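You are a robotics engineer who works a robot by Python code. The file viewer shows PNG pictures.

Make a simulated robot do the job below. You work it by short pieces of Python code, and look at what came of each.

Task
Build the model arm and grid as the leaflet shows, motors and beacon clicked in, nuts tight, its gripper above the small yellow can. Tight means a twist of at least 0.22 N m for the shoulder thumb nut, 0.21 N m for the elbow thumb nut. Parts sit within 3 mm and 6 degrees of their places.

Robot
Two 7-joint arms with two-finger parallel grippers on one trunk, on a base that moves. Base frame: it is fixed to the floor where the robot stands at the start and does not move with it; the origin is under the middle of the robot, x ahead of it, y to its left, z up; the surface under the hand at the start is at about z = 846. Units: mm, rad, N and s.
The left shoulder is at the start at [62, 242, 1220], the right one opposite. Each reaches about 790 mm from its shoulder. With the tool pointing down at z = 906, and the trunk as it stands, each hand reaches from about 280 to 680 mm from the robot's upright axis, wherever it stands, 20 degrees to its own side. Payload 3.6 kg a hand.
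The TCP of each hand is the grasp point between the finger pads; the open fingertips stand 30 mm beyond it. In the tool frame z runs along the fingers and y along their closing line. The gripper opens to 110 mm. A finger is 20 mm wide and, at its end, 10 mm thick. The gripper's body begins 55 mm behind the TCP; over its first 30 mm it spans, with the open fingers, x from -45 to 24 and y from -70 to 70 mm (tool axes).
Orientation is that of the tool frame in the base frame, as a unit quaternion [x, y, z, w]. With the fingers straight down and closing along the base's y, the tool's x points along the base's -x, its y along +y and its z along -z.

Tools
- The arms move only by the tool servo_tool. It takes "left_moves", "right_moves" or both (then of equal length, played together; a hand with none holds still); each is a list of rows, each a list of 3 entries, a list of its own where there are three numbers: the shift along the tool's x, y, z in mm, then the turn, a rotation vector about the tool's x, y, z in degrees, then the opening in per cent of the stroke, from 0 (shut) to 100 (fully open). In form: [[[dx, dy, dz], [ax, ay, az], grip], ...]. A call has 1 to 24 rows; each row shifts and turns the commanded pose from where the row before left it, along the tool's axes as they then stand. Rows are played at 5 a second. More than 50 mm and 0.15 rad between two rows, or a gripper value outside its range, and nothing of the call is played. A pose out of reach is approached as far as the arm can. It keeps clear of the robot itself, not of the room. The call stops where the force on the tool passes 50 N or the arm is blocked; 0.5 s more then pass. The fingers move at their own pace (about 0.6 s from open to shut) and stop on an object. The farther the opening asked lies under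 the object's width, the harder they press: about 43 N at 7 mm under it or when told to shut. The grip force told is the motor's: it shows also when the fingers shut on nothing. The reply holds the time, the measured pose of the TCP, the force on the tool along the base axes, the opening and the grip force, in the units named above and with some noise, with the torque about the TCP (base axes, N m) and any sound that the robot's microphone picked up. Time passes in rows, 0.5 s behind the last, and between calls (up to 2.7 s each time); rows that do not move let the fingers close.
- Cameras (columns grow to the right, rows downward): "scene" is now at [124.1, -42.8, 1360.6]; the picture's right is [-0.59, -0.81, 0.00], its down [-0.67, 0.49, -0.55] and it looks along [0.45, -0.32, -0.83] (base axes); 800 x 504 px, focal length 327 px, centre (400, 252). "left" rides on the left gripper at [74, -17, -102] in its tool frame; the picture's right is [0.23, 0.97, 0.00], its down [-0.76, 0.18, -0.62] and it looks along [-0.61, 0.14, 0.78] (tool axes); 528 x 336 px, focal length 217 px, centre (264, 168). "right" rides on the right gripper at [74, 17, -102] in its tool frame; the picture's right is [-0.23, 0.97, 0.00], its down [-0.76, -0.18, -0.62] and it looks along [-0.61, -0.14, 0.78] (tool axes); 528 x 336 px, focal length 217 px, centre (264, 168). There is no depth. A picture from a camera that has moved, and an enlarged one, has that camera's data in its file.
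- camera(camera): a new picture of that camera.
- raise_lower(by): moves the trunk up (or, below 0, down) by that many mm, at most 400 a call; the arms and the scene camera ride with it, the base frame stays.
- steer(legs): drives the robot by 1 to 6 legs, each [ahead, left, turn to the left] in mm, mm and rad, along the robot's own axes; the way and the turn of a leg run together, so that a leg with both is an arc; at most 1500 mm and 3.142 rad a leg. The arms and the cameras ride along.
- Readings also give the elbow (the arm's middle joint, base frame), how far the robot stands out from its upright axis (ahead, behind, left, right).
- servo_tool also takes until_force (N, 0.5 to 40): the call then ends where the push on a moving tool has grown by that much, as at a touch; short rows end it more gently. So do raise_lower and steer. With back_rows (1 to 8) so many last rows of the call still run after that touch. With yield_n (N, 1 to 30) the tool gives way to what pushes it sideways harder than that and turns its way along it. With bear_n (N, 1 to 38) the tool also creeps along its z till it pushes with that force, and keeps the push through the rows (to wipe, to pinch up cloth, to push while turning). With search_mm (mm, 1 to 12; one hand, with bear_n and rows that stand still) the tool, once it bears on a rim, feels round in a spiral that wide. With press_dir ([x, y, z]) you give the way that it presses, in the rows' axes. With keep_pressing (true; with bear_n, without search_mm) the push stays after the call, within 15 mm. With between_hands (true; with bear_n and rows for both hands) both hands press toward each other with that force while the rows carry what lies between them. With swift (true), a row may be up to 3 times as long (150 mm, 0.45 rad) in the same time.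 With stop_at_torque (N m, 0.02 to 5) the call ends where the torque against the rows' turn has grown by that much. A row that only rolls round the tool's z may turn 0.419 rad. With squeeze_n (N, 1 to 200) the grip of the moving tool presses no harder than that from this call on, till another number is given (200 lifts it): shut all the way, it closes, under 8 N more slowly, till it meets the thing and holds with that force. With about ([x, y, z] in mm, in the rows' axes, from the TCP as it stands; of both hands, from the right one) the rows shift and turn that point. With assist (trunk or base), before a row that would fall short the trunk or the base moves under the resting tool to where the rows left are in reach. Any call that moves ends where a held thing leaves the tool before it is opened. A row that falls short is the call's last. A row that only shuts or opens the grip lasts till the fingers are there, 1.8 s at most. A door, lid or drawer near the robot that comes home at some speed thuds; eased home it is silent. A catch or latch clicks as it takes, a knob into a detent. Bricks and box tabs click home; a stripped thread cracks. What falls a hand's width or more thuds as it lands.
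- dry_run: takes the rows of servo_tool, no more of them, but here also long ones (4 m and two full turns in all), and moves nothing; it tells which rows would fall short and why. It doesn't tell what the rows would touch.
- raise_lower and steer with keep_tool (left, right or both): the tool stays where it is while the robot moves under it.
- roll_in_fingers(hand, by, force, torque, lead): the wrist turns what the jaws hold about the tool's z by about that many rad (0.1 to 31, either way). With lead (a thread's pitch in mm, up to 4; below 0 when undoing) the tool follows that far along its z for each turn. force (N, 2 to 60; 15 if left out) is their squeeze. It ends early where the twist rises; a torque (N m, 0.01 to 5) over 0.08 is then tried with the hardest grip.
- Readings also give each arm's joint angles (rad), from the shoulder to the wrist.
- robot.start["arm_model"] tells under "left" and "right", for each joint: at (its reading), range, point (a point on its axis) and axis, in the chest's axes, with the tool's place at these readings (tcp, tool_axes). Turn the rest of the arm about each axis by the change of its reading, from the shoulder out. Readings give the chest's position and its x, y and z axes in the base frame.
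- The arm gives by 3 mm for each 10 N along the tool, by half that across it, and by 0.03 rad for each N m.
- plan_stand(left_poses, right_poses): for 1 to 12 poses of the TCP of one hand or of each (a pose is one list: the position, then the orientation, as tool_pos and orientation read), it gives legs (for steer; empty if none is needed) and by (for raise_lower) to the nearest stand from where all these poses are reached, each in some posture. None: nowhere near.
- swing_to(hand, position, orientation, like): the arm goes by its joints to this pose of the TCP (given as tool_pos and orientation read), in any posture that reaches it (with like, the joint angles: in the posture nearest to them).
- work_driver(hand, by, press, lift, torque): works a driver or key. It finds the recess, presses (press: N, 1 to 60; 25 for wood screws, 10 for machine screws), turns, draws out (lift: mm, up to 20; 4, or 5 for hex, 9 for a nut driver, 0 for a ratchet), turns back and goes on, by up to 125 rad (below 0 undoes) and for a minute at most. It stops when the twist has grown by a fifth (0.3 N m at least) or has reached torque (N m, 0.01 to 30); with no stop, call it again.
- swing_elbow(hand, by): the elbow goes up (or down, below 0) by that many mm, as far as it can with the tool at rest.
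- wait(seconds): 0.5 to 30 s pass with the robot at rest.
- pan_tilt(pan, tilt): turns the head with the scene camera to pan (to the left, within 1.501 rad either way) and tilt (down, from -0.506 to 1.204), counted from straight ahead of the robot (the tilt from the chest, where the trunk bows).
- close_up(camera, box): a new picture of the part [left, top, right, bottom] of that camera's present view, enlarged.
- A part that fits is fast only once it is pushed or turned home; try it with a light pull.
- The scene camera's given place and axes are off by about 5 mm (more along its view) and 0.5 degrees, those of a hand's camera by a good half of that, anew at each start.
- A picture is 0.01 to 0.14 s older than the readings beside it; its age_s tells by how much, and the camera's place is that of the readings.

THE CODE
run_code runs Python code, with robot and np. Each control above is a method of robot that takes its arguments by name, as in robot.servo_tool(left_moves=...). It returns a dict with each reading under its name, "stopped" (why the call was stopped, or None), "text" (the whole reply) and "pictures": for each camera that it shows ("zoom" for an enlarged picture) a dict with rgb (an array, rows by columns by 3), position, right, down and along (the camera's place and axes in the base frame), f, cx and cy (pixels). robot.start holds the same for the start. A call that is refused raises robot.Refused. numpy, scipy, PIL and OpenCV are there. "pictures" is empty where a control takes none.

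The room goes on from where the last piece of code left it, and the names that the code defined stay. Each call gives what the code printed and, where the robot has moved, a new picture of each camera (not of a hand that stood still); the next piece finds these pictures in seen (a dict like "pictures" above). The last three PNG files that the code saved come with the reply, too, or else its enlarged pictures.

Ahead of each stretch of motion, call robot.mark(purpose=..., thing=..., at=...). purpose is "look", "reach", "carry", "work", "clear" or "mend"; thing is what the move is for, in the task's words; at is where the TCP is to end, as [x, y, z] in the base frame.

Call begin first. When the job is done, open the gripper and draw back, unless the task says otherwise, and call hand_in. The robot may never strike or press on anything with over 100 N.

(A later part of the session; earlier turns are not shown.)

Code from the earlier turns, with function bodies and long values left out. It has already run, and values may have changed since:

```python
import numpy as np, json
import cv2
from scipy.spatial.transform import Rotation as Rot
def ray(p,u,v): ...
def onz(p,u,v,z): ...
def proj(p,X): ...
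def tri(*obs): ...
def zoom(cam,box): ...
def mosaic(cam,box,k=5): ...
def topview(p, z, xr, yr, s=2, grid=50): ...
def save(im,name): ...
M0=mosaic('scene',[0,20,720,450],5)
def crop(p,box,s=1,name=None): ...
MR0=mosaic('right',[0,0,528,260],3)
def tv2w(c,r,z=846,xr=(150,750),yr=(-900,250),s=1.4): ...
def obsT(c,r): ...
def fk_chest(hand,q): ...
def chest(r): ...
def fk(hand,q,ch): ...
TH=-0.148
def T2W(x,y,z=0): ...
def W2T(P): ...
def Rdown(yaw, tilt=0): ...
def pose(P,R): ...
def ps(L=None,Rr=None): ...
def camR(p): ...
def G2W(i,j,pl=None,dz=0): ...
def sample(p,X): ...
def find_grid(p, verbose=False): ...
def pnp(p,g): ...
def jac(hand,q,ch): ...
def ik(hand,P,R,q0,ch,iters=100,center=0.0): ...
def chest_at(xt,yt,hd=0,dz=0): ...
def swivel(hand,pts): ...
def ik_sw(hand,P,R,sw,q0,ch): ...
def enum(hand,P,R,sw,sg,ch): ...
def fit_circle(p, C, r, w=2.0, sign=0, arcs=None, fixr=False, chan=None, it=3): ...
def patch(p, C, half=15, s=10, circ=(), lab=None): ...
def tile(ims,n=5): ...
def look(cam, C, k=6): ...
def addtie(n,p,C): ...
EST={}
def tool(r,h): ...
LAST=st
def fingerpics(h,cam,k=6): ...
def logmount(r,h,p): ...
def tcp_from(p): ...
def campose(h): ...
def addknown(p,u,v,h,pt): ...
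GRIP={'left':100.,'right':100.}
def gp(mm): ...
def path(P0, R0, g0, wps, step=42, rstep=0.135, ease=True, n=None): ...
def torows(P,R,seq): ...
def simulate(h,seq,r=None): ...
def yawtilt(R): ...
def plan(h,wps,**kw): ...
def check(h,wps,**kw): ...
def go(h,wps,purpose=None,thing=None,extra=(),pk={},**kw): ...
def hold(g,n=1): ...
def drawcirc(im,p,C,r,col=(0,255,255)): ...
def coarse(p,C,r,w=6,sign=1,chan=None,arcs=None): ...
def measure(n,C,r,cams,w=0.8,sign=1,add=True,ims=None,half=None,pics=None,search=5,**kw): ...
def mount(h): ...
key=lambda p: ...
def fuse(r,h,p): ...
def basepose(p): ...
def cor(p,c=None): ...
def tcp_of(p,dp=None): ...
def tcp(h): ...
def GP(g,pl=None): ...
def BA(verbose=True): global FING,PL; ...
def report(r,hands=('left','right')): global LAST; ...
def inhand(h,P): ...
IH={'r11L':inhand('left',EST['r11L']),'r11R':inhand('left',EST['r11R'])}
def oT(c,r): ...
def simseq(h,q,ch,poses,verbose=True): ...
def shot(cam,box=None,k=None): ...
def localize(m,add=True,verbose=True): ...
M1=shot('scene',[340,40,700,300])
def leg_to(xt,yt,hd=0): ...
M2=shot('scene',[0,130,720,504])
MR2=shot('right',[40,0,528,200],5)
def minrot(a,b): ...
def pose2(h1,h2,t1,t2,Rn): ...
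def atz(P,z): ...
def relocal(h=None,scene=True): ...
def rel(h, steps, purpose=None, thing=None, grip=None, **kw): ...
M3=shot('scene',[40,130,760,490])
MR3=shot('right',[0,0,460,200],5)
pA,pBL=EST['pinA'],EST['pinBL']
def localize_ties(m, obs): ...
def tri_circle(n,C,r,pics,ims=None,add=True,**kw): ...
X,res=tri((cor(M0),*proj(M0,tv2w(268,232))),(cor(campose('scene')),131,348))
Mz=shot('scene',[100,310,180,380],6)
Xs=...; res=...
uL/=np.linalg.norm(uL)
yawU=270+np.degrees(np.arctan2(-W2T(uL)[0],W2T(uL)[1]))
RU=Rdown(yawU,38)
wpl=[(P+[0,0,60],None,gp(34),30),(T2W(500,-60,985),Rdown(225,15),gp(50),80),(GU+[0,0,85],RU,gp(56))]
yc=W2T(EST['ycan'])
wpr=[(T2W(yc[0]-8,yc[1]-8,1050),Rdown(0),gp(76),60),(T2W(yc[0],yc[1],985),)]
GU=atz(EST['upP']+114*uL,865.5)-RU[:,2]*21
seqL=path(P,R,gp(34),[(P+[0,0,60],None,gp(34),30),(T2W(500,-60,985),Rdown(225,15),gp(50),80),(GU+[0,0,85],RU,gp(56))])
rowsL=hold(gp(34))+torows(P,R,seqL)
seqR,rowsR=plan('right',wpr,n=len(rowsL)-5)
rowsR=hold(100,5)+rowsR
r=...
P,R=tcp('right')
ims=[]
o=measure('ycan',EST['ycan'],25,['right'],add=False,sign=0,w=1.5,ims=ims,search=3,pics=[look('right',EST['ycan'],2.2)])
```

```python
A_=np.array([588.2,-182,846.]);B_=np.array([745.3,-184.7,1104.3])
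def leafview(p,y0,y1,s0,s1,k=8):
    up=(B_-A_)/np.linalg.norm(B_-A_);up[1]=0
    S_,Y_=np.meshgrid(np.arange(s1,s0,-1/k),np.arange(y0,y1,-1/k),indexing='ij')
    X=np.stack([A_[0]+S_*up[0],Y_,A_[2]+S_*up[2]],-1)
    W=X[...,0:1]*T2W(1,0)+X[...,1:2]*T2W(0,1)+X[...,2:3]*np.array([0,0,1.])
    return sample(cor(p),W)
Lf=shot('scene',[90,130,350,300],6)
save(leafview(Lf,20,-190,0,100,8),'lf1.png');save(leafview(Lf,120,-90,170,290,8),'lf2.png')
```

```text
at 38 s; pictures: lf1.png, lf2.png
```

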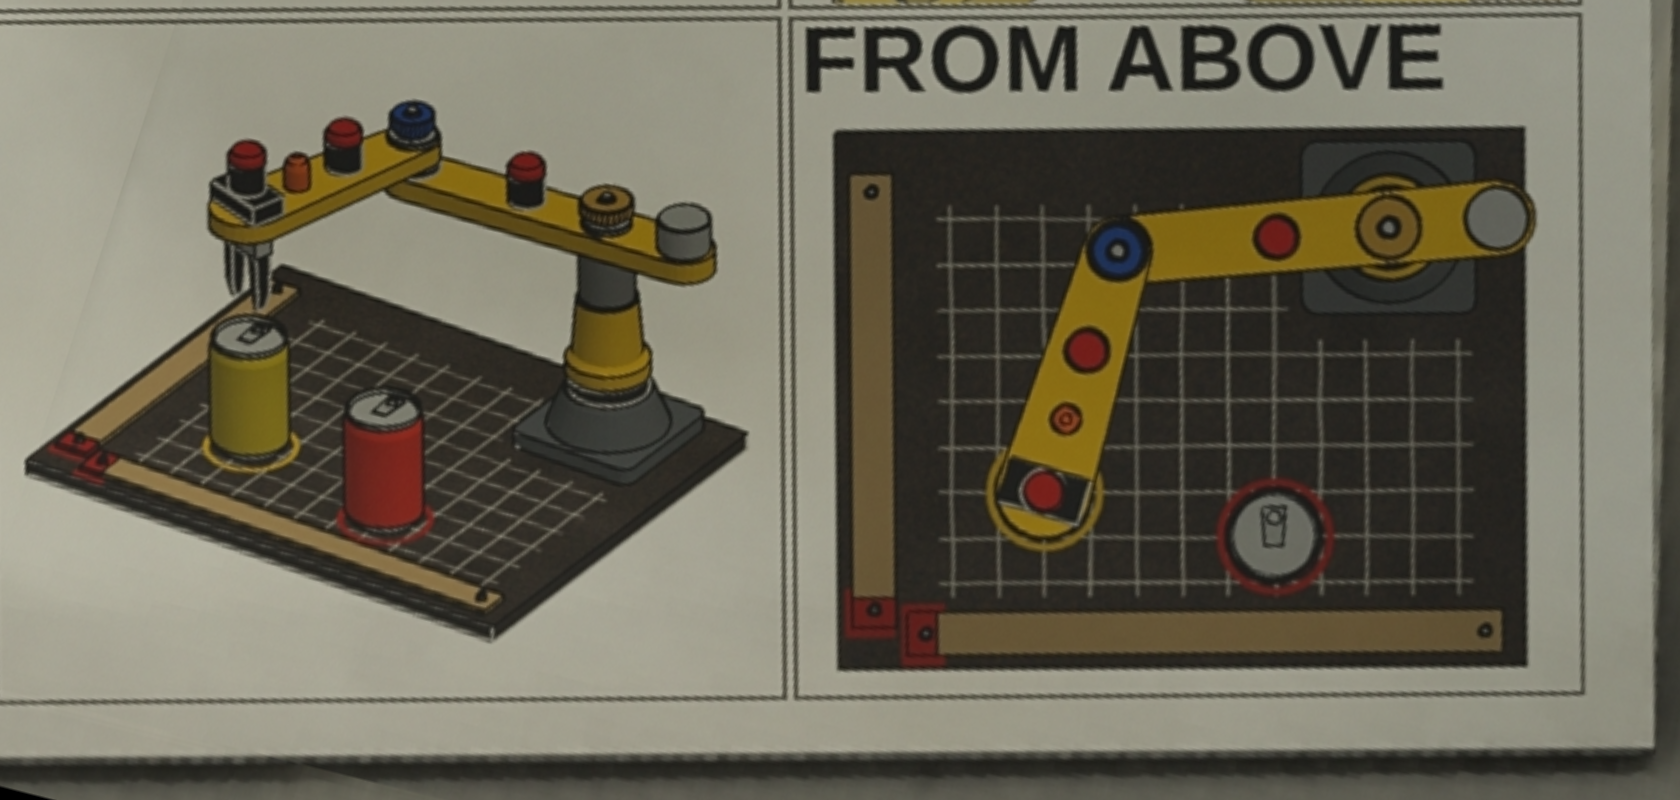

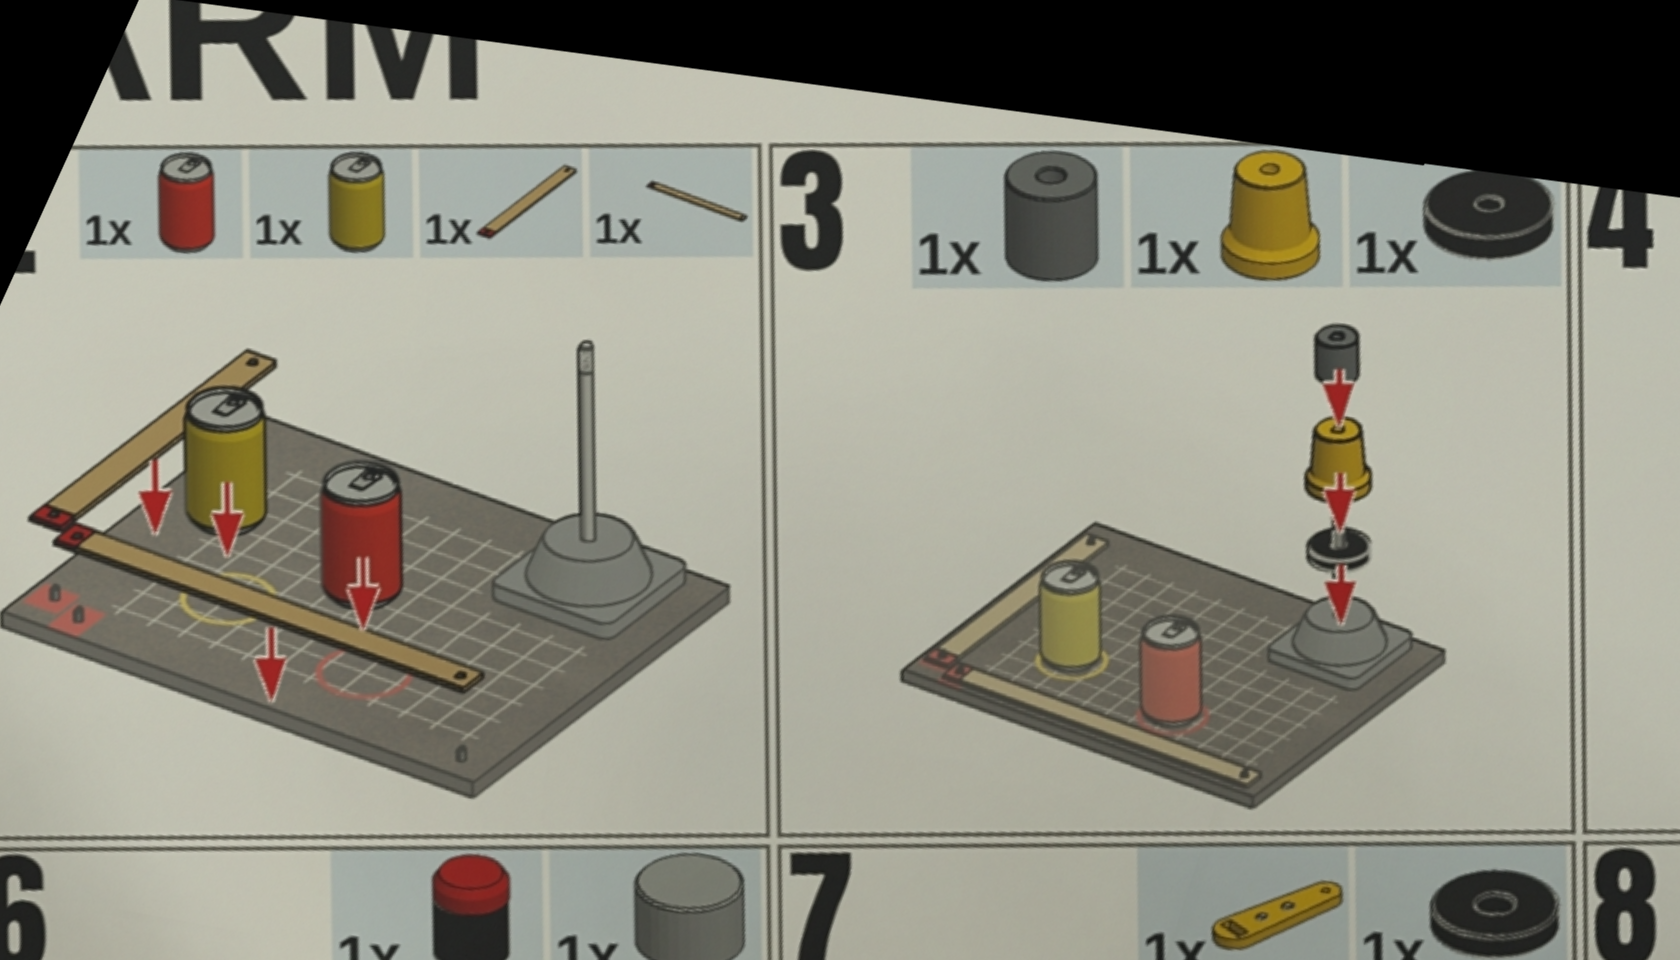

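```python
YR=G2W(2,2)+T2W(0.1,-0.15);RRg=G2W(7,1)+T2W(0.1,-0.15)
P,R=tcp('right');Rt=Rdown(72);Pt=atz(YR,927.1+12+6)-Rt@IH['ycan']
wp=[(P+[0,0,45],None,None,25),(Pt+[0,0,28],Rt,None,22),(Pt,Rt)]
seq,rows=plan('right',wp);d=robot.dry_run(right_moves=rows)['text'];s=simulate('right',seq);print(len(rows),d,s[-1][0],max(x[1] for x in s),min(x[2][1] for x in s))
if d=='every row is in reach':
    r=go('right',wp,'carry','yellow can')
    relocal('right',scene=False);P,R=tcp('right');print('can bottom',W2T(P+R@IH['ycan']+R[:,2]*87.6),'ring',W2T(YR),yawtilt(R))
```

```text
13 every row is in reach [ 1.76  0.64 -1.99  2.32  1.79 -1.5   0.88] 0.05634502033491397 -593.357357339172
right T [ 440.87 -317.65  942.5 ] read-fk [0.67 1.31 0.79] ytr (71.77, 0.02, -0.04) F [0.6, -0.1, -1.1] M [0.01, -0.01, -0.02] w 50.8 21.3
   q [ 1.77  0.64 -1.99  2.33  1.78 -1.49  0.89] elbow [ 448. -592. 1228.] sw 76
t 41.2 out [436.0, 313.0, 611.0, 477.0] chest z 1220.4
   off aim [-0.4   0.71  0.06] [ 0.01 -0.04 -0.23]
right 37 pts; dp [-0.19  0.07 -0.2 ] [-0.03  0.03 -0.02] rms 0.27
can bottom [ 441.1  -318.05  857.8 ] ring [ 441.32 -318.74  851.54] (71.8, 0.06, -0.04)
at 41 s; pictures: scene, right, 707_zoom.png, 708_zoom.png, 709_zoom.png
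```

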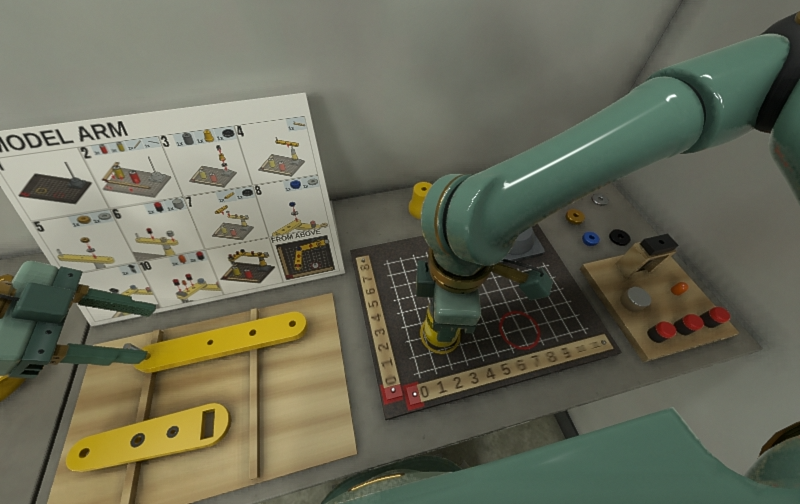

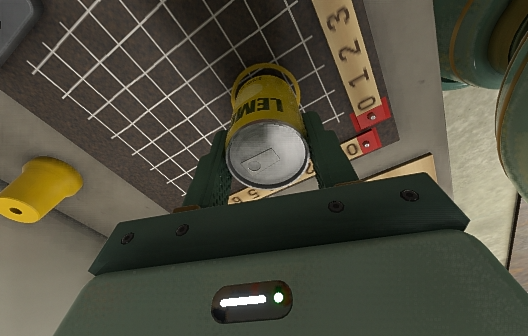

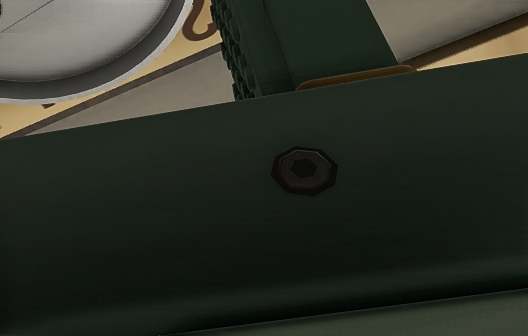

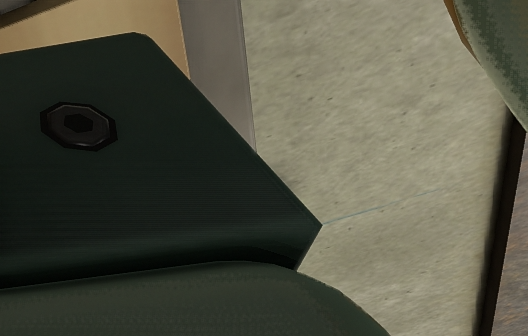

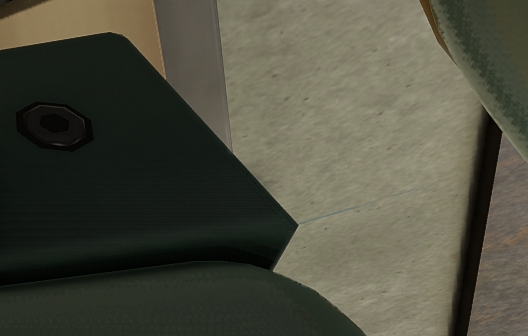

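```python
r=rel('right',[(0.2,-0.7,-3),(0,0,-2.5),(0,0,-2),(0,0,-1.5)],'carry','yellow can',until_force=3)
P,R=tcp('right');rc=W2T(EST['rcan'])
wpr=[(P+[0,0,70],None,gp(76),40),(T2W(565,-510,1125),Rdown(30),None,110),(T2W(rc[0]-10,rc[1]+8,1050),Rdown(-5),None,50),(T2W(rc[0],rc[1],985),)]
seq=path(P,R,gp(76),wpr);s=simulate('right',seq)
for (Q,S,g_),x in zip(seq,s): print(W2T(Q).round(),x[0],round(x[1],1),x[2].round())
print(robot.dry_run(right_moves=torows(P,R,seq))['text'])
```

```text
STOPPED: stopped in row 4 (right hand): the force on the tool changed by as much as was asked; the commanded pose now lies on the row's line, as far along as the tool got
   stopped in row 4 (right hand) : the force on the tool changed by as much as was asked; the commanded pose now lies on the row's line, as far along as the tool got
right T [ 440.89 -318.5   936.56] read-fk [ 0.41 -0.19  0.19] ytr (71.77, 0.06, -0.03) F [-0.8, -0.5, -0.7] M [-0.02, -0.01, 0.0] w 50.8 21.6
   q [ 1.75  0.64 -2.    2.32  1.76 -1.49  0.89] elbow [ 450. -591. 1224.] sw 77
t 42.6 out [436.0, 313.0, 611.0, 477.0] chest z 1220.4
   moved [-0.09 -0.77 -6.18]
[ 441. -319.  959.] [ 1.81  0.65 -1.98  2.34  1.84 -1.5   0.89] 0.0 [ 448. -593. 1240.]
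[ 444. -324.  998.] [ 1.92  0.68 -1.93  2.37  1.99 -1.54  0.85] 0.0 [ 438. -602. 1268.]
[ 460. -348. 1025.] [ 2.01  0.77 -1.93  2.35  2.11 -1.57  0.84] 0.0 [ 416. -625. 1284.]
[ 479. -378. 1043.] [ 2.07  0.87 -1.94  2.3   2.19 -1.62  0.82] 0.0 [ 393. -648. 1291.]
[ 499. -408. 1062.] [ 2.13  0.95 -1.96  2.23  2.27 -1.68  0.81] 0.0 [ 372. -665. 1295.]
[ 518. -438. 1080.] [ 2.18  1.   -1.98  2.14  2.34 -1.74  0.81] 0.0 [ 355. -676. 1299.]
[ 539. -470. 1094.] [ 2.22  1.04 -2.    2.04  2.39 -1.8   0.81] 0.0 [ 344. -683. 1299.]
[ 561. -503. 1102.] [ 2.24  1.07 -2.02  1.92  2.41 -1.84  0.82] 0.0 [ 338. -687. 1298.]
[ 584. -536. 1103.] [ 2.23  1.07 -2.03  1.79  2.41 -1.86  0.81] 0.0 [ 337. -688. 1296.]
[ 606. -569. 1097.] [ 2.2   1.06 -2.05  1.64  2.4  -1.86  0.79] 0.0 [ 342. -687. 1292.]
[ 628. -601. 1085.] [ 2.15  1.04 -2.05  1.49  2.38 -1.83  0.76] 0.0 [ 350. -683. 1286.]
[ 649. -632. 1072.] [ 2.08  1.   -2.05  1.31  2.37 -1.79  0.72] 0.0 [ 364. -675. 1279.]
[ 671. -663. 1056.] [ 2.01  0.94 -2.05  1.1   2.38 -1.76  0.67] 0.0 [ 382. -663. 1270.]
[ 686. -684. 1028.] [ 1.9   0.87 -2.04  0.91  2.39 -1.71  0.59] 0.0 [ 401. -649. 1252.]
[ 692. -689.  999.] [ 1.82  0.84 -2.03  0.83  2.38 -1.64  0.52] 0.0 [ 410. -642. 1236.]
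[ 694. -690.  985.] [ 1.79  0.82 -2.02  0.79  2.37 -1.62  0.48] 0.0 [ 414. -638. 1228.]
every row is in reach
at 43 s; pictures: scene, right
```

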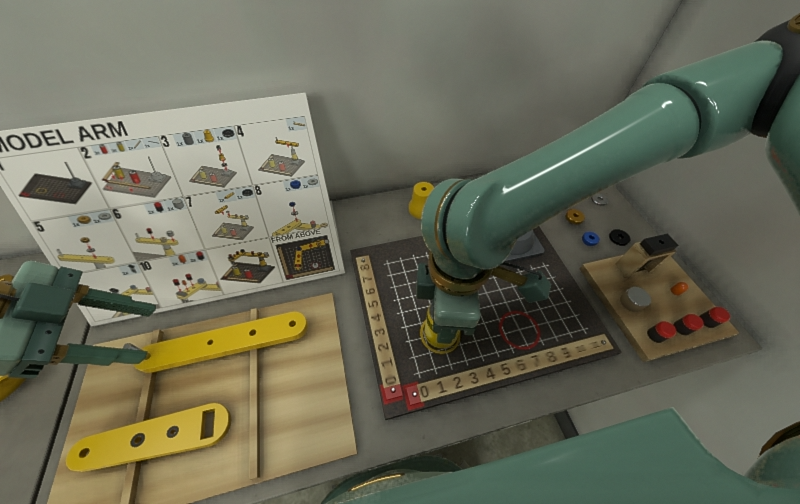

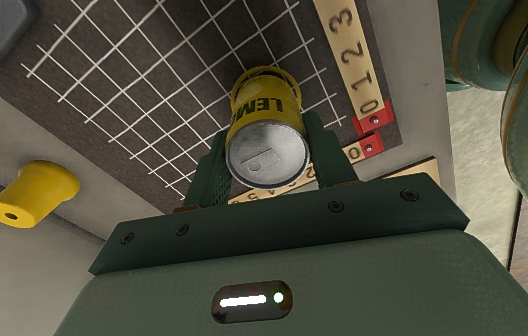

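```python
def release_go(h,g,wps,purpose,thing,clearthing,pk={},**kw):
    P,R=tcp(h);seq=path(P,R,g,wps,**pk);rows=hold(g)+torows(P,R,seq);assert len(rows)<=24,len(rows)
    robot.mark(purpose=purpose,thing=thing,at=[float(v) for v in seq[-1][0]])
    r=robot.servo_tool(**{h+'_moves':rows},**kw);GRIP[h]=rows[-1][2];report(r,(h,))
    P,R=tcp(h);print('   off aim',W2T(P-seq[-1][0]),np.degrees(Rot.from_matrix(R@seq[-1][1].T).as_rotvec()));return r
wpr=[(P+[0,0,70],None,gp(76),40),(T2W(560,-505,1140),Rdown(30),None,110),(T2W(rc[0]-10,rc[1]+8,1055),Rdown(-5),None,50),(T2W(rc[0],rc[1],985),)]
r=release_go('right',gp(76),wpr,'reach','red can','yellow can')
ims=[];o=measure('rcan',EST['rcan'],25,['right'],add=False,sign=0,w=1.5,ims=ims,search=3,pics=[look('right',EST['rcan'],3)]);print(W2T(EST['rcan']))
o2=measure('ycan',atz(YR,939.1),24.4,['scene'],add=False,sign=0,w=1.5,ims=ims,search=3);print(W2T(YR))
o3=measure('gold',EST['gold'],5.3,['right'],add=False,ims=ims,search=3);print(W2T(EST['gold']))
save(tile(ims,3),'t.png')
MR4=shot('right',[60,0,470,200],5);save(MR4,'MR4.png')
```

```text
right T [ 694.74 -689.33  982.77] read-fk [-0.54  0.04  0.08] ytr (-4.77, 0.07, -0.02) F [-0.9, -0.1, -0.1] M [-0.01, -0.01, 0.01] w 75.5 0.1
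   q [ 1.77  0.82 -2.    0.79  2.35 -1.62  0.48] elbow [ 416. -636. 1224.] sw 69
t 46.6 out [628.0, 313.0, 611.0, 561.0] chest z 1220.6
   off aim [ 0.91  0.92 -2.23] [-0.04 -0.07  0.23]
rcan right [ 694.14 -690.8   927.25] r 24.99 e 0.01
[ 693.84 -690.25  927.25]
ycan scene [ 440.55 -318.91  939.1 ] r 24.41 e 0.15
[ 441.32 -318.74  851.54]
[ 615.8  -669.02  853.56]
at 47 s; pictures: scene, right, t.png
```

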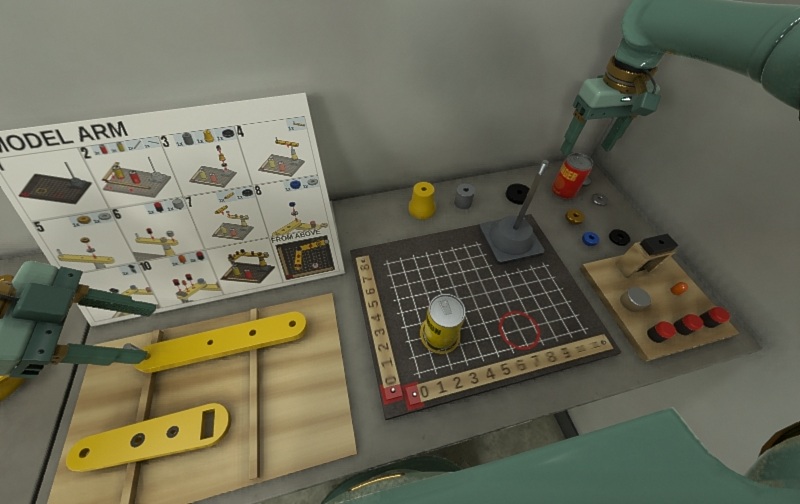

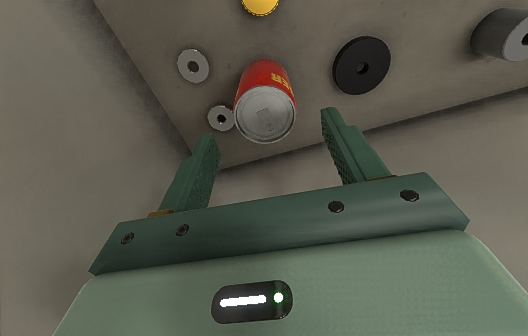

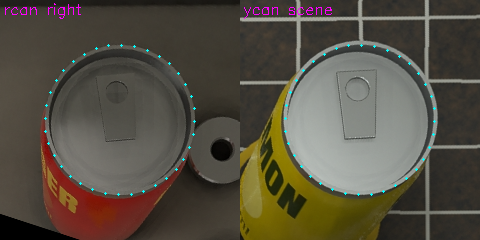

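```python
cr4=cor(MR4);ims=[]
EST['w2']=onz(cor(campose('right')),220.5,118,843.5)
for n,C,r_ in (('w1',atz(EST['w1'],843.5),17),('w2',EST['w2'],15),('bwBig',T2W(709,-589,851),27)):
    oo=measure(n,C,r_,None,pics=[cr4],add=False,sign=0,w=2.5,search=4,ims=ims);EST[n]=oo[0][1]
    oo=measure(n+'h',EST[n],5.5,None,pics=[cr4],add=False,sign=1,w=1.5,search=2,ims=ims)
save(tile(ims,6),'t.png')
r=go('right',[(atz(o[0][1],924),Rdown(-5))],'reach','red can',extra=hold(gp(76))+hold(0),pk=dict(step=30),squeeze_n=22)
ims=[];o=measure('rcan',EST['rcan'],25,['right'],add=False,sign=0,w=1.5,ims=ims,search=3,pics=[look('right',EST['rcan'],2.2)])
IH['rcan']=inhand('right',o[0][1]);print(IH['rcan']);save(tile(ims),'t2.png')
```

```text
w1 right [ 653.39 -756.98  843.5 ] r 16.71 e 0.1
w1h right [ 653.63 -757.14  843.5 ] r 5.46 e 0.0
w2 right [ 717.29 -754.14  843.5 ] r 16.83 e 0.08
w2h right [ 717.48 -754.21  843.5 ] r 5.46 e 0.05
bwBig right [ 708.16 -589.44  851.  ] r 27.85 e 0.03
bwBigh right [ 708.07 -588.65  851.  ] r 5.84 e 0.12
   right_mean force : [-0.04, -0.05, 0.13]
right T [ 693.33 -691.6   924.78] read-fk [ 0.04  0.6  -0.84] ytr (-5.19, 0.01, -0.16) F [-0.1, -0.8, 0.5] M [-0.03, -0.01, -0.02] w 50.8 19.2
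   q [ 1.63  0.78 -1.96  0.7   2.31 -1.5   0.4 ] elbow [ 421. -627. 1192.] sw 67
t 49.1 out [624.0, 313.0, 611.0, 563.0] chest z 1220.6
   off aim [-0.81 -0.8   0.78] [-0.16  0.03 -0.19]
rcan right [ 694.37 -692.22  927.25] r 24.95 e 0.05
[-1.09 -0.54 -2.47]
at 49 s; pictures: scene, right, t.png, t2.png
```

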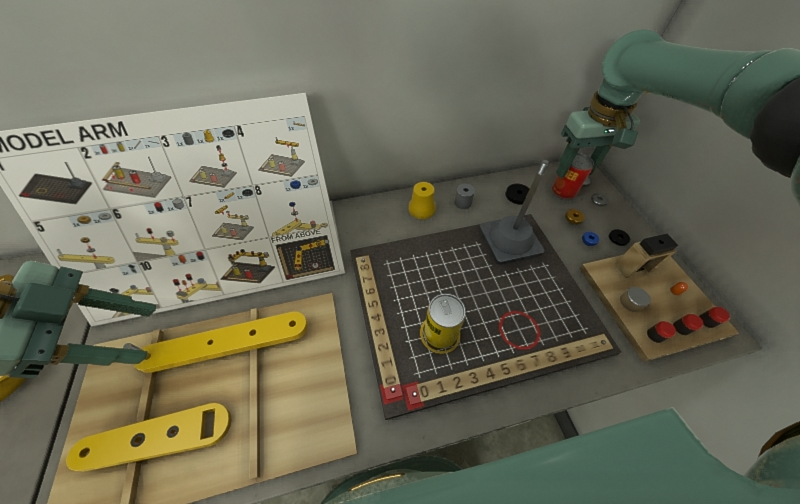

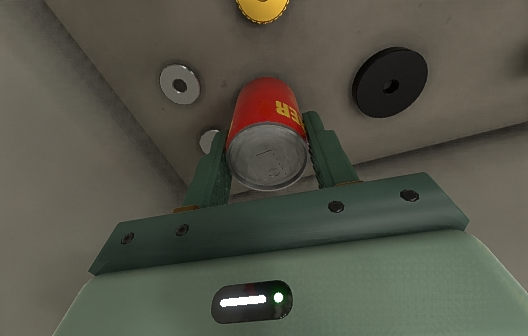

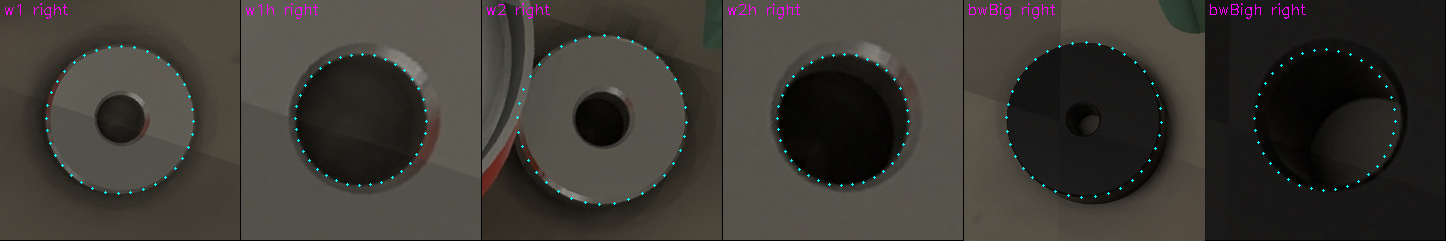

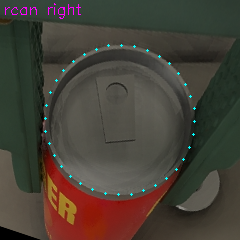

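```python
P,R=tcp('right');Rt=Rdown(-11);Pt=atz(RRg,927.2+12+6)-Rt@IH['rcan']
wp=[(P+[0,0,60],None,None,35),(T2W(525,-605,1010),None,None,70),(Pt+T2W(6,-8,32),Rt,None,22),(Pt,Rt)]
def preview(h,wp,g=None,**pk):
    P,R=tcp(h);seq=path(P,R,GRIP[h] if g is None else g,wp,**pk);s=simulate(h,seq)
    for (Q,S,g_),x in zip(seq,s): print(W2T(Q).round(),x[0],round(x[1],1),x[2].round(),'post',round(np.linalg.norm((Q-EST['postTop'])[:2])))
    print(len(seq),robot.dry_run(**{h+'_moves':torows(P,R,seq)[:24]})['text'])
preview('right',wp)
```

```text
[ 693. -692.  946.] [ 1.68  0.81 -1.96  0.74  2.32 -1.55  0.44] 0.0 [ 418. -634. 1205.] post 210
[ 683. -686.  981.] [ 1.79  0.89 -1.98  0.91  2.31 -1.61  0.55] 0.0 [ 401. -652. 1228.] post 200
[ 650. -669.  991.] [ 1.89  1.02 -2.03  1.21  2.25 -1.6   0.71] 0.0 [ 367. -679. 1242.] post 171
[ 615. -651.  996.] [ 1.96  1.13 -2.06  1.45  2.19 -1.61  0.84] 0.0 [ 336. -699. 1247.] post 145
[ 581. -634. 1002.] [ 2.02  1.23 -2.08  1.66  2.15 -1.64  0.97] 0.0 [ 308. -713. 1247.] post 125
[ 548. -613. 1004.] [ 2.07  1.31 -2.1   1.84  2.12 -1.67  1.09] 0.0 [ 285. -722. 1244.] post 111
[ 519. -588. 1004.] [ 2.1   1.36 -2.12  2.    2.1  -1.69  1.23] 0.0 [ 270. -727. 1240.] post 105
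[ 494. -558.  999.] [ 2.1   1.38 -2.13  2.15  2.06 -1.68  1.37] 0.0 [ 265. -728. 1238.] post 107
[ 472. -527.  992.] [ 2.09  1.36 -2.15  2.27  2.01 -1.65  1.52] 0.0 [ 271. -727. 1239.] post 118
[ 450. -495.  984.] [ 2.07  1.31 -2.16  2.38  1.95 -1.61  1.69] 0.0 [ 284. -722. 1241.] post 139
[ 429. -464.  976.] [ 2.04  1.24 -2.18  2.47  1.88 -1.56  1.86] 0.1 [ 306. -714. 1245.] post 166
[ 418. -448.  956.] [ 1.96  1.17 -2.2   2.49  1.76 -1.5   1.95] 0.0 [ 324. -705. 1240.] post 181
[ 416. -445.  943.] [ 1.92  1.15 -2.21  2.49  1.7  -1.47  1.97] 0.0 [ 331. -702. 1235.] post 184
13 every row is in reach
at 49 s; pictures: scene
```

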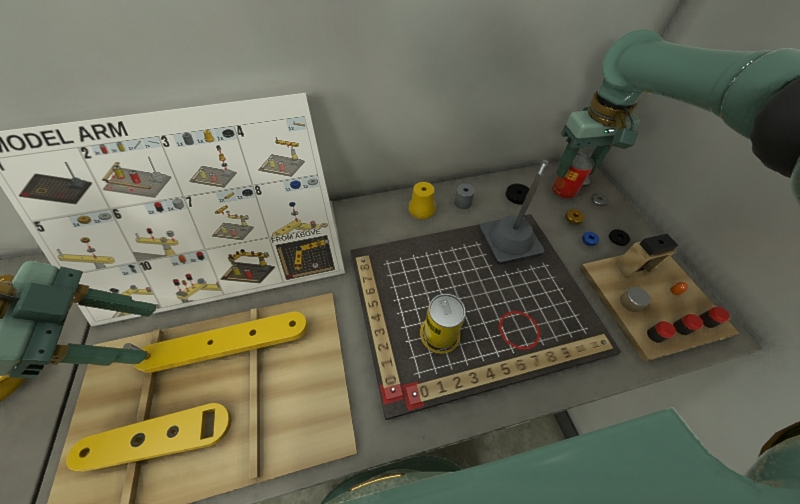

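```python
r=go('right',wp,'carry','red can')
relocal('right',scene=False);P,R=tcp('right');cb=P+R@IH['rcan']+R[:,2]*87.6;print('can bottom',W2T(cb),'ring',W2T(RRg),yawtilt(R))
save(look('scene',RRg,4),'t.png')
```

```text
right T [ 416.   -444.77  944.37] read-fk [-0.63  0.05  0.36] ytr (-10.7, 0.09, 0.32) F [0.0, -0.5, -1.7] M [-0.01, 0.04, -0.03] w 50.8 19.0
   q [ 1.87  1.17 -2.16  2.49  1.7  -1.49  1.96] elbow [ 327. -704. 1228.] sw 76
t 52.1 out [436.0, 313.0, 611.0, 586.0] chest z 1222.4
   off aim [0.26 0.43 1.64] [ 0.27 -0.19  0.3 ]
right 29 pts; dp [-0.13  0.07 -0.69] [-0.01  0.02  0.02] rms 0.25
can bottom [ 416.85 -444.95  859.83] ring [ 416.71 -445.93  851.54] (-10.71, 0.1, 0.35)
at 52 s; pictures: scene, right, t.png
```

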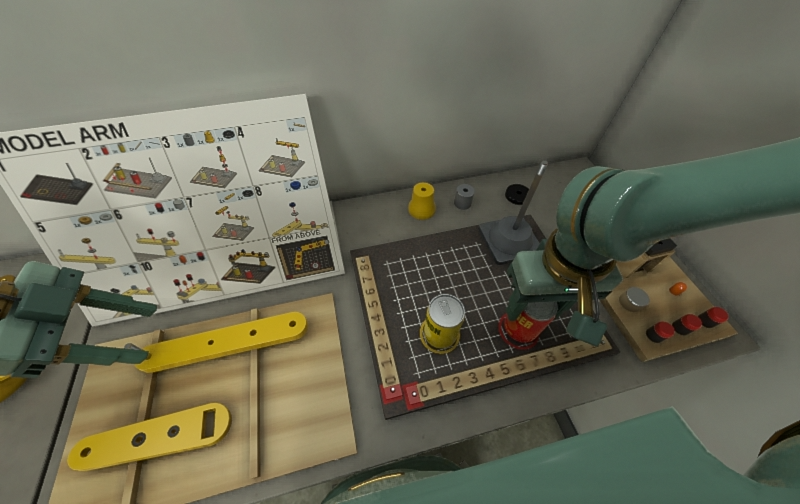

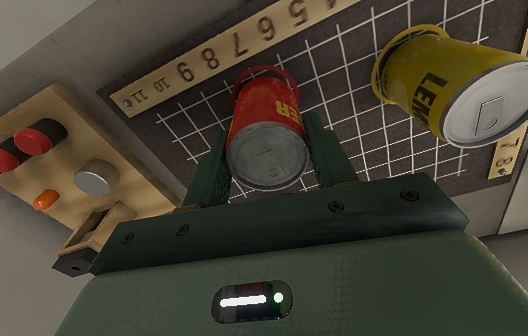

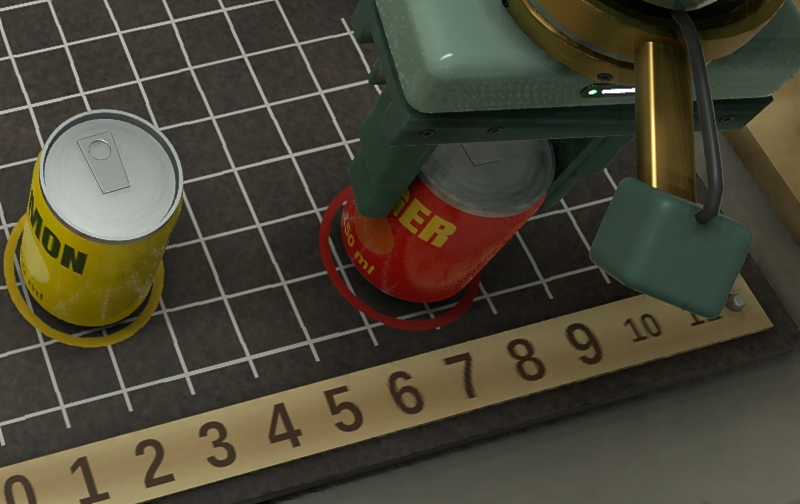

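```python
r=rel('right',[(-0.1,-1.0,-4),(0,0,-3),(0,0,-2),(0,0,-1.5)],'carry','red can',until_force=3)
def boxpts(x,y,z,d=8):
    g=[np.linspace(a,b,max(2,int(np.ceil(abs(b-a)/d))+1)) for a,b in (x,y,z)]
    return np.stack(np.meshgrid(*g,indexing='ij'),-1).reshape(-1,3)
def handpts(h,w):
    s=-1 if h=='left' else 1;out=[]
    for sy in (-1,1):
        out+= [(np.c_[boxpts((-10,10),(sy*w/2,sy*(w/2+10)),(5,30),5)],0,'finger'),(boxpts((-10,10),(sy*w/2,sy*(w/2+15)),(-55,5),6),0,'finger')]
    out+=[(boxpts((-45,24),(-70,70),(-85,-55)),0,'body'),(boxpts((-45,24),(-60,60),(-125,-85),12),0,'shell'),(np.array([[79,s*18,-109.]]),25,'camera'),(np.array([[50,s*12,-125.]]),15,'stalk'),(np.array([[0,0,-140.],[0,0,-160.]]),45,'wrist')]
    return out
OBS={'post':(588.6,-509.3,5,1043),'dome':(588.6,-509.3,38,893.5),'ycan':(441,-319,26.5,939.2),'rcan':(417,-446,26.5,939.2),'cone':(719,-370,27,899.5),'spacer':(716.4,-462,19,879),'gold':(616,-669,18,853.6),'blue':(557,-668,15,853.6),'bw1':(549,-731,19,848),'w1':(653.4,-757,17,844),'w2':(717.3,-754,17,844),
 'stand':(475,-700,30,936),'cw':(414,-651,19,879),'m1':(354,-654,12,886),'m2':(354,-700,12,886),'m3':(354,-747,12,886),'beacon':(406,-720,8,890),'stud':(503.7,116.4,5,919)}
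def w2t(P): return np.stack([P[...,0]*np.cos(TH)+P[...,1]*np.sin(TH),-P[...,0]*np.sin(TH)+P[...,1]*np.cos(TH),P[...,2]],-1)
def clearance(h,Q,S,g,q=None,skip=()):
    parts=[(w2t(Q+p@S.T),r_,n) for p,r_,n in handpts(h,g*1.1)]
    if q is not None:
        pts=fk(h,q,chest(LAST))[2];t=np.linspace(0,1,8)[:,None]
        parts+=[(w2t(pts[5][None]),60,'wristjoint'),(w2t(pts[5]+(pts[3]-pts[5])*t),50,'forearm'),(w2t(pts[3][None]),77,'elbow')]
    best=[]
    for X,r_,n in parts:
        for on,(cx,cy,cr,zt) in OBS.items():
            if on in skip or (on,n) in skip: continue
            dr=np.hypot(X[:,0]-cx,X[:,1]-cy)-cr;dz=X[:,2]-zt
            d=np.where((dr>0)&(dz>0),np.hypot(dr,dz),np.maximum(dr,dz)).min()-r_;best.append((d,n,on))
        best+=[((X[:,1]+833).min()-r_,n,'right wall'),((798-X[:,0]).min()-r_,n,'back wall')]
        if n!='finger': best.append(((X[:,2]-852).min()-r_,n,'plate'))
        m=X[:,1]>-184-r_
        if m.any(): best.append(((-(X[m,0]-588)*0.854+(X[m,2]-846)*0.52).min()-r_,n,'leaflet'))
    return min(best)
def preview(h,wp,g=None,skip=(),full=True,**pk):
    P,R=tcp(h);seq=path(P,R,GRIP[h] if g is None else g,wp,**pk);s=simulate(h,seq)
    for (Q,S,g_),x in zip(seq,s):
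        c=clearance(h,Q,S,g_,x[0],skip)
        if full: print(W2T(Q).round(),x[0],round(x[1],1),x[2].round(),round(c[0]),c[1:])
    print(len(seq),robot.dry_run(**{h+'_moves':torows(P,R,seq)[:24]})['text'])
def tilt_tcp(C,zlow,R):
    # TCP that puts the lowest fingertip edge at height zlow on the vertical line through C
    sx=10 if R[2,0]<0 else -10
    return atz(C,zlow)-R@np.array([sx,0,30.])
Rb=Rdown(22,42);Gb=tilt_tcp(EST['bwBig'],840.5,Rb);print(W2T(Gb))
P,R=tcp('right')
wp=[(P+T2W(12,0,50),None,gp(76),25),(T2W(510,-620,1040),Rdown(5,12),None,70),(Gb+T2W(-22,-25,110),Rb,None,50),(Gb+[0,0,40],Rb)]
preview('right',wp,g=gp(76))
print(clearance('right',Gb,Rb,gp(76)))
```

```text
STOPPED: stopped in row 4 (right hand): the force on the tool changed by as much as was asked; the commanded pose now lies on the row's line, as far along as the tool got
   stopped in row 4 (right hand) : the force on the tool changed by as much as was asked; the commanded pose now lies on the row's line, as far along as the tool got
right T [ 416.72 -445.53  937.46] read-fk [-0.24 -0.01  0.33] ytr (-10.71, 0.12, 0.41) F [0.3, 0.5, -1.3] M [-0.02, -0.02, 0.0] w 50.8 19.6
   q [ 1.84  1.17 -2.16  2.48  1.67 -1.48  1.96] elbow [ 324. -705. 1228.] sw 75
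t 53.5 out [435.0, 313.0, 611.0, 586.0] chest z 1222.4
   moved [ 1.09 -0.83 -7.5 ]
[ 696.44 -594.17  869.49]
[ 422. -446.  959.] [ 1.91  1.18 -2.14  2.49  1.77 -1.52  1.95] 0.0 [ 325. -705. 1237.] 10 ('finger', 'rcan')
[ 435. -460.  991.] [ 2.02  1.24 -2.11  2.47  1.92 -1.59  1.86] 0.0 [ 306. -713. 1247.] 22 ('finger', 'rcan')
[ 451. -494. 1002.] [ 2.06  1.36 -2.1   2.42  1.95 -1.64  1.66] 0.0 [ 272. -726. 1240.] 30 ('elbow', 'right wall')
[ 467. -528. 1012.] [ 2.09  1.45 -2.07  2.35  1.97 -1.68  1.46] 0.0 [ 245. -733. 1232.] 23 ('elbow', 'right wall')
[ 483. -563. 1023.] [ 2.12  1.53 -2.05  2.27  1.98 -1.7   1.27] 0.0 [ 224. -737. 1225.] 19 ('elbow', 'right wall')
[ 506. -594. 1029.] [ 2.13  1.55 -2.03  2.16  1.97 -1.66  1.06] 0.0 [ 218. -737. 1223.] 19 ('elbow', 'right wall')
[ 534. -612. 1027.] [ 2.11  1.54 -2.04  2.07  1.9  -1.51  0.85] 0.0 [ 219. -737. 1223.] 19 ('elbow', 'right wall')
[ 565. -619. 1020.] [ 2.08  1.52 -2.06  1.99  1.82 -1.3   0.67] 0.0 [ 226. -736. 1224.] 20 ('elbow', 'right wall')
[ 600. -620. 1007.] [ 2.03  1.46 -2.09  1.89  1.75 -1.05  0.49] 0.1 [ 242. -734. 1226.] 22 ('elbow', 'right wall')
[ 634. -619.  994.] [ 1.96  1.39 -2.1   1.78  1.74 -0.81  0.3 ] 0.0 [ 263. -729. 1227.] 27 ('elbow', 'right wall')
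[ 662. -617.  978.] [ 1.87  1.33 -2.11  1.68  1.78 -0.57  0.06] 0.0 [ 282. -723. 1223.] 33 ('elbow', 'right wall')
[ 684. -608.  949.] [ 1.78  1.23 -2.11  1.57  1.82 -0.44 -0.02] 0.0 [ 312. -711. 1217.] 45 ('elbow', 'right wall')
[ 693. -599.  922.] [ 1.71  1.16 -2.12  1.52  1.8  -0.35 -0.03] 0.0 [ 331. -702. 1208.] 47 ('body', 'post')
[ 696. -594.  909.] [ 1.68  1.13 -2.13  1.49  1.79 -0.32 -0.04] 0.0 [ 339. -697. 1203.] 43 ('body', 'dome')
14 every row is in reach
(np.float64(12.951336005376062), 'body', 'dome')
at 53 s; pictures: scene, right
```

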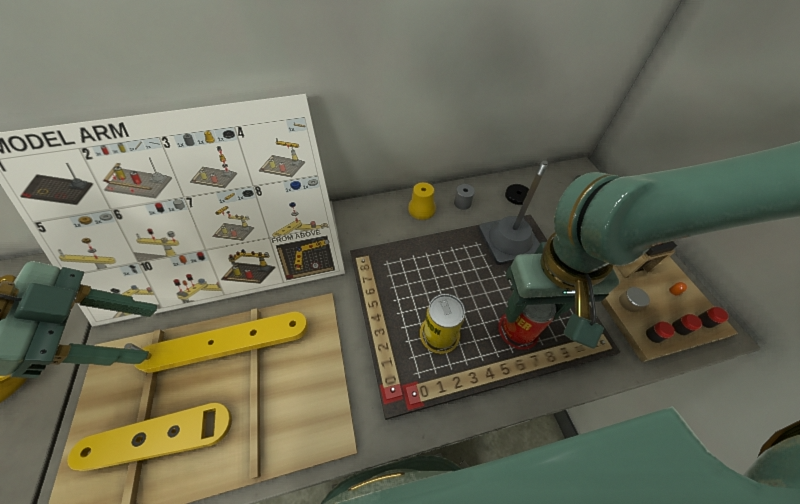

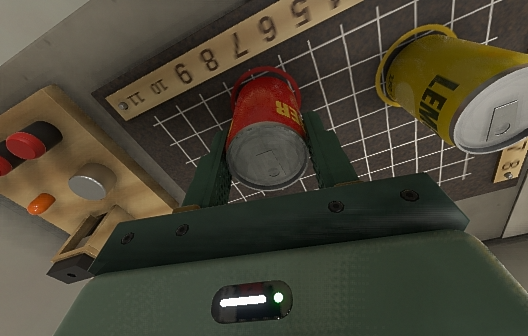

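```python
ims=[]
for m in (M1,M2,M3,MR2,MR3,MR4):
    p=cor(m)
    # view of the plane y=-835 and beyond, unrolled along the back wall x=798
    Z,Y=np.meshgrid(np.arange(1000,830,-0.5),np.arange(-770,-900,-0.5),indexing='ij')
    W=798*T2W(1,0)+Y[...,None]*T2W(0,1)+Z[...,None]*np.array([0,0,1.])
    im=sample(p,W).astype(float);g=im.mean(2);v=g[g>0]
    im=np.clip((im-np.percentile(v,2))*255/(np.percentile(v,90)-np.percentile(v,2)),0,255).astype(np.uint8).copy()
    for y in range(-780,-900,-20): cv2.putText(im,str(-y),(int((-770-y)*2)-12,12),0,0.35,(255,0,0),1);cv2.line(im,(int((-770-y)*2),14),(int((-770-y)*2),24),(255,0,0),1)
    ims.append(im);print(W2T(p['position']))
save(tile(ims,6),'t.png')
```

```text
[ 133.39  -26.89 1354.8 ]
[ 246.07 -294.05 1356.83]
[ 263.94 -205.42 1356.94]
[ 547.47 -503.7  1247.94]
[ 564.87 -414.39 1247.53]
[ 619.4  -667.5  1090.26]
at 53 s; pictures: t.png
```

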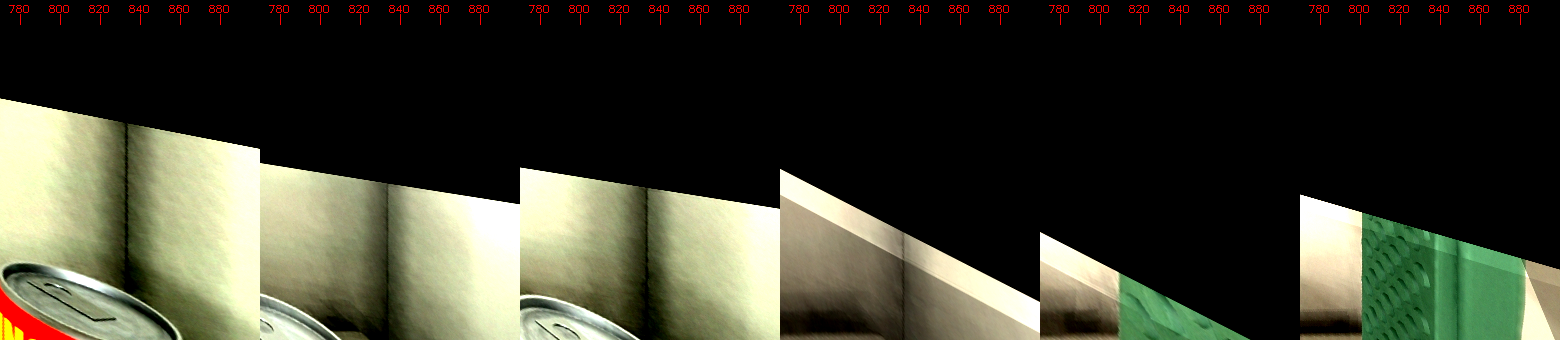

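```python
P,R=tcp('right')
wp=[(P+T2W(12,0,50),None,gp(76),25),(T2W(530,-600,1055),Rdown(5,12),None,70),(Gb+T2W(-22,-22,115),Rb,None,50),(Gb+[0,0,35],Rb)]
preview('right',wp,g=gp(76))
```

```text
[ 422. -446.  959.] [ 1.91  1.18 -2.14  2.49  1.77 -1.52  1.95] 0.0 [ 325. -705. 1237.] 10 ('finger', 'rcan')
[ 437. -458.  992.] [ 2.02  1.23 -2.11  2.47  1.93 -1.59  1.86] 0.0 [ 308. -712. 1249.] 24 ('finger', 'rcan')
[ 457. -489. 1007.] [ 2.07  1.33 -2.09  2.41  1.97 -1.64  1.67] 0.0 [ 280. -723. 1244.] 33 ('elbow', 'right wall')
[ 478. -521. 1020.] [ 2.1   1.4  -2.06  2.33  1.99 -1.68  1.48] 0.0 [ 259. -729. 1239.] 27 ('elbow', 'right wall')
[ 499. -552. 1034.] [ 2.13  1.45 -2.03  2.24  2.01 -1.69  1.29] 0.0 [ 244. -733. 1235.] 23 ('elbow', 'right wall')
[ 526. -580. 1041.] [ 2.13  1.46 -2.01  2.12  2.   -1.65  1.09] 0.0 [ 242. -733. 1235.] 23 ('elbow', 'right wall')
[ 554. -597. 1039.] [ 2.1   1.46 -2.    2.04  1.92 -1.5   0.89] 0.0 [ 242. -733. 1233.] 23 ('elbow', 'right wall')
[ 582. -605. 1029.] [ 2.05  1.46 -2.01  1.96  1.83 -1.29  0.7 ] 0.0 [ 244. -733. 1230.] 23 ('elbow', 'right wall')
[ 613. -609. 1015.] [ 1.98  1.42 -2.03  1.88  1.75 -1.05  0.51] 0.1 [ 255. -731. 1229.] 25 ('elbow', 'right wall')
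[ 643. -612.  999.] [ 1.91  1.38 -2.04  1.77  1.73 -0.81  0.3 ] 0.0 [ 269. -727. 1226.] 29 ('elbow', 'right wall')
[ 666. -612.  980.] [ 1.81  1.33 -2.04  1.68  1.77 -0.57  0.06] 0.0 [ 284. -723. 1220.] 33 ('elbow', 'right wall')
[ 685. -605.  946.] [ 1.72  1.23 -2.06  1.57  1.78 -0.45 -0.  ] 0.0 [ 313. -711. 1212.] 45 ('elbow', 'right wall')
[ 693. -598.  918.] [ 1.66  1.16 -2.07  1.51  1.77 -0.37 -0.02] 0.0 [ 330. -702. 1202.] 46 ('body', 'post')
[ 696. -594.  904.] [ 1.62  1.13 -2.07  1.48  1.77 -0.33 -0.04] 0.0 [ 338. -697. 1196.] 38 ('body', 'dome')
14 every row is in reach
at 53 s; pictures: scene
```

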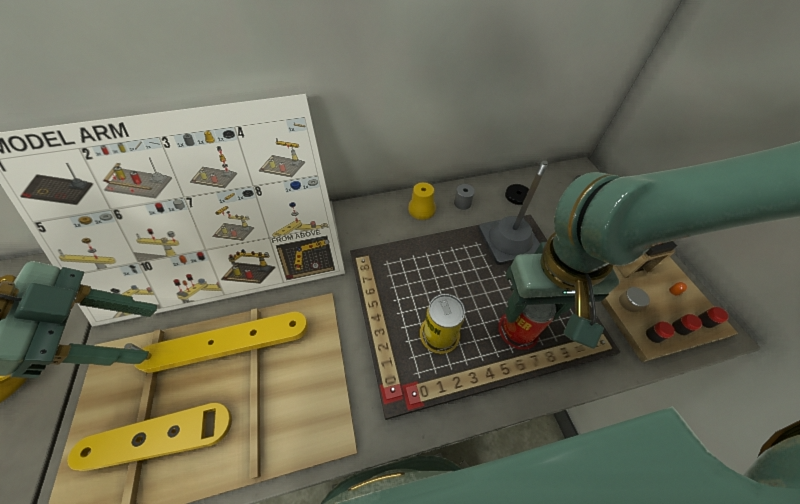

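```python
r=release_go('right',gp(76),wp,'reach','big black washer','red can')
ims=[];relocal()
o2=measure('rcan',atz(RRg,939.2),24.4,['scene'],add=False,sign=0,w=1.5,ims=ims,search=3);print(W2T(RRg))
o=measure('bwBig',EST['bwBig'],27.85,['right'],add=False,sign=0,w=1.5,ims=ims,search=3,pics=[look('right',EST['bwBig'],2.5)]);print(W2T(EST['bwBig']))
save(tile(ims,3),'t.png');save(look('scene',tcp('right')[0]+[0,0,40],3.5),'t2.png');save(cv2.resize(o[0][0]['rgb'],None,fx=2,fy=2),'t3.png')
```

```text
right T [ 695.04 -597.16  905.04] read-fk [ 0.58 -0.75 -1.08] ytr (21.85, 41.67, -0.19) F [-0.6, 0.3, 0.4] M [0.0, 0.0, 0.03] w 75.9 0.1
   q [ 1.62  1.14 -2.06  1.48  1.75 -0.34 -0.02] elbow [ 332. -700. 1196.] sw 66
t 57.2 out [618.0, 313.0, 611.0, 581.0] chest z 1222.8
   off aim [-1.4  -2.99  0.56] [-0.26  0.28 -0.16]
scene 70 pts; dp [ 0.3  -0.5   0.28] [-0.04 -0.02  0.01] rms 0.24
rcan scene [ 417.52 -445.89  939.2 ] r 25.04 e 0.0
[ 416.71 -445.93  851.54]
bwBig right [ 709.39 -588.41  851.  ] r 28.24 e 0.14
[ 708.16 -589.44  851.  ]
at 57 s; pictures: scene, right, t.png, t2.png, t3.png
```

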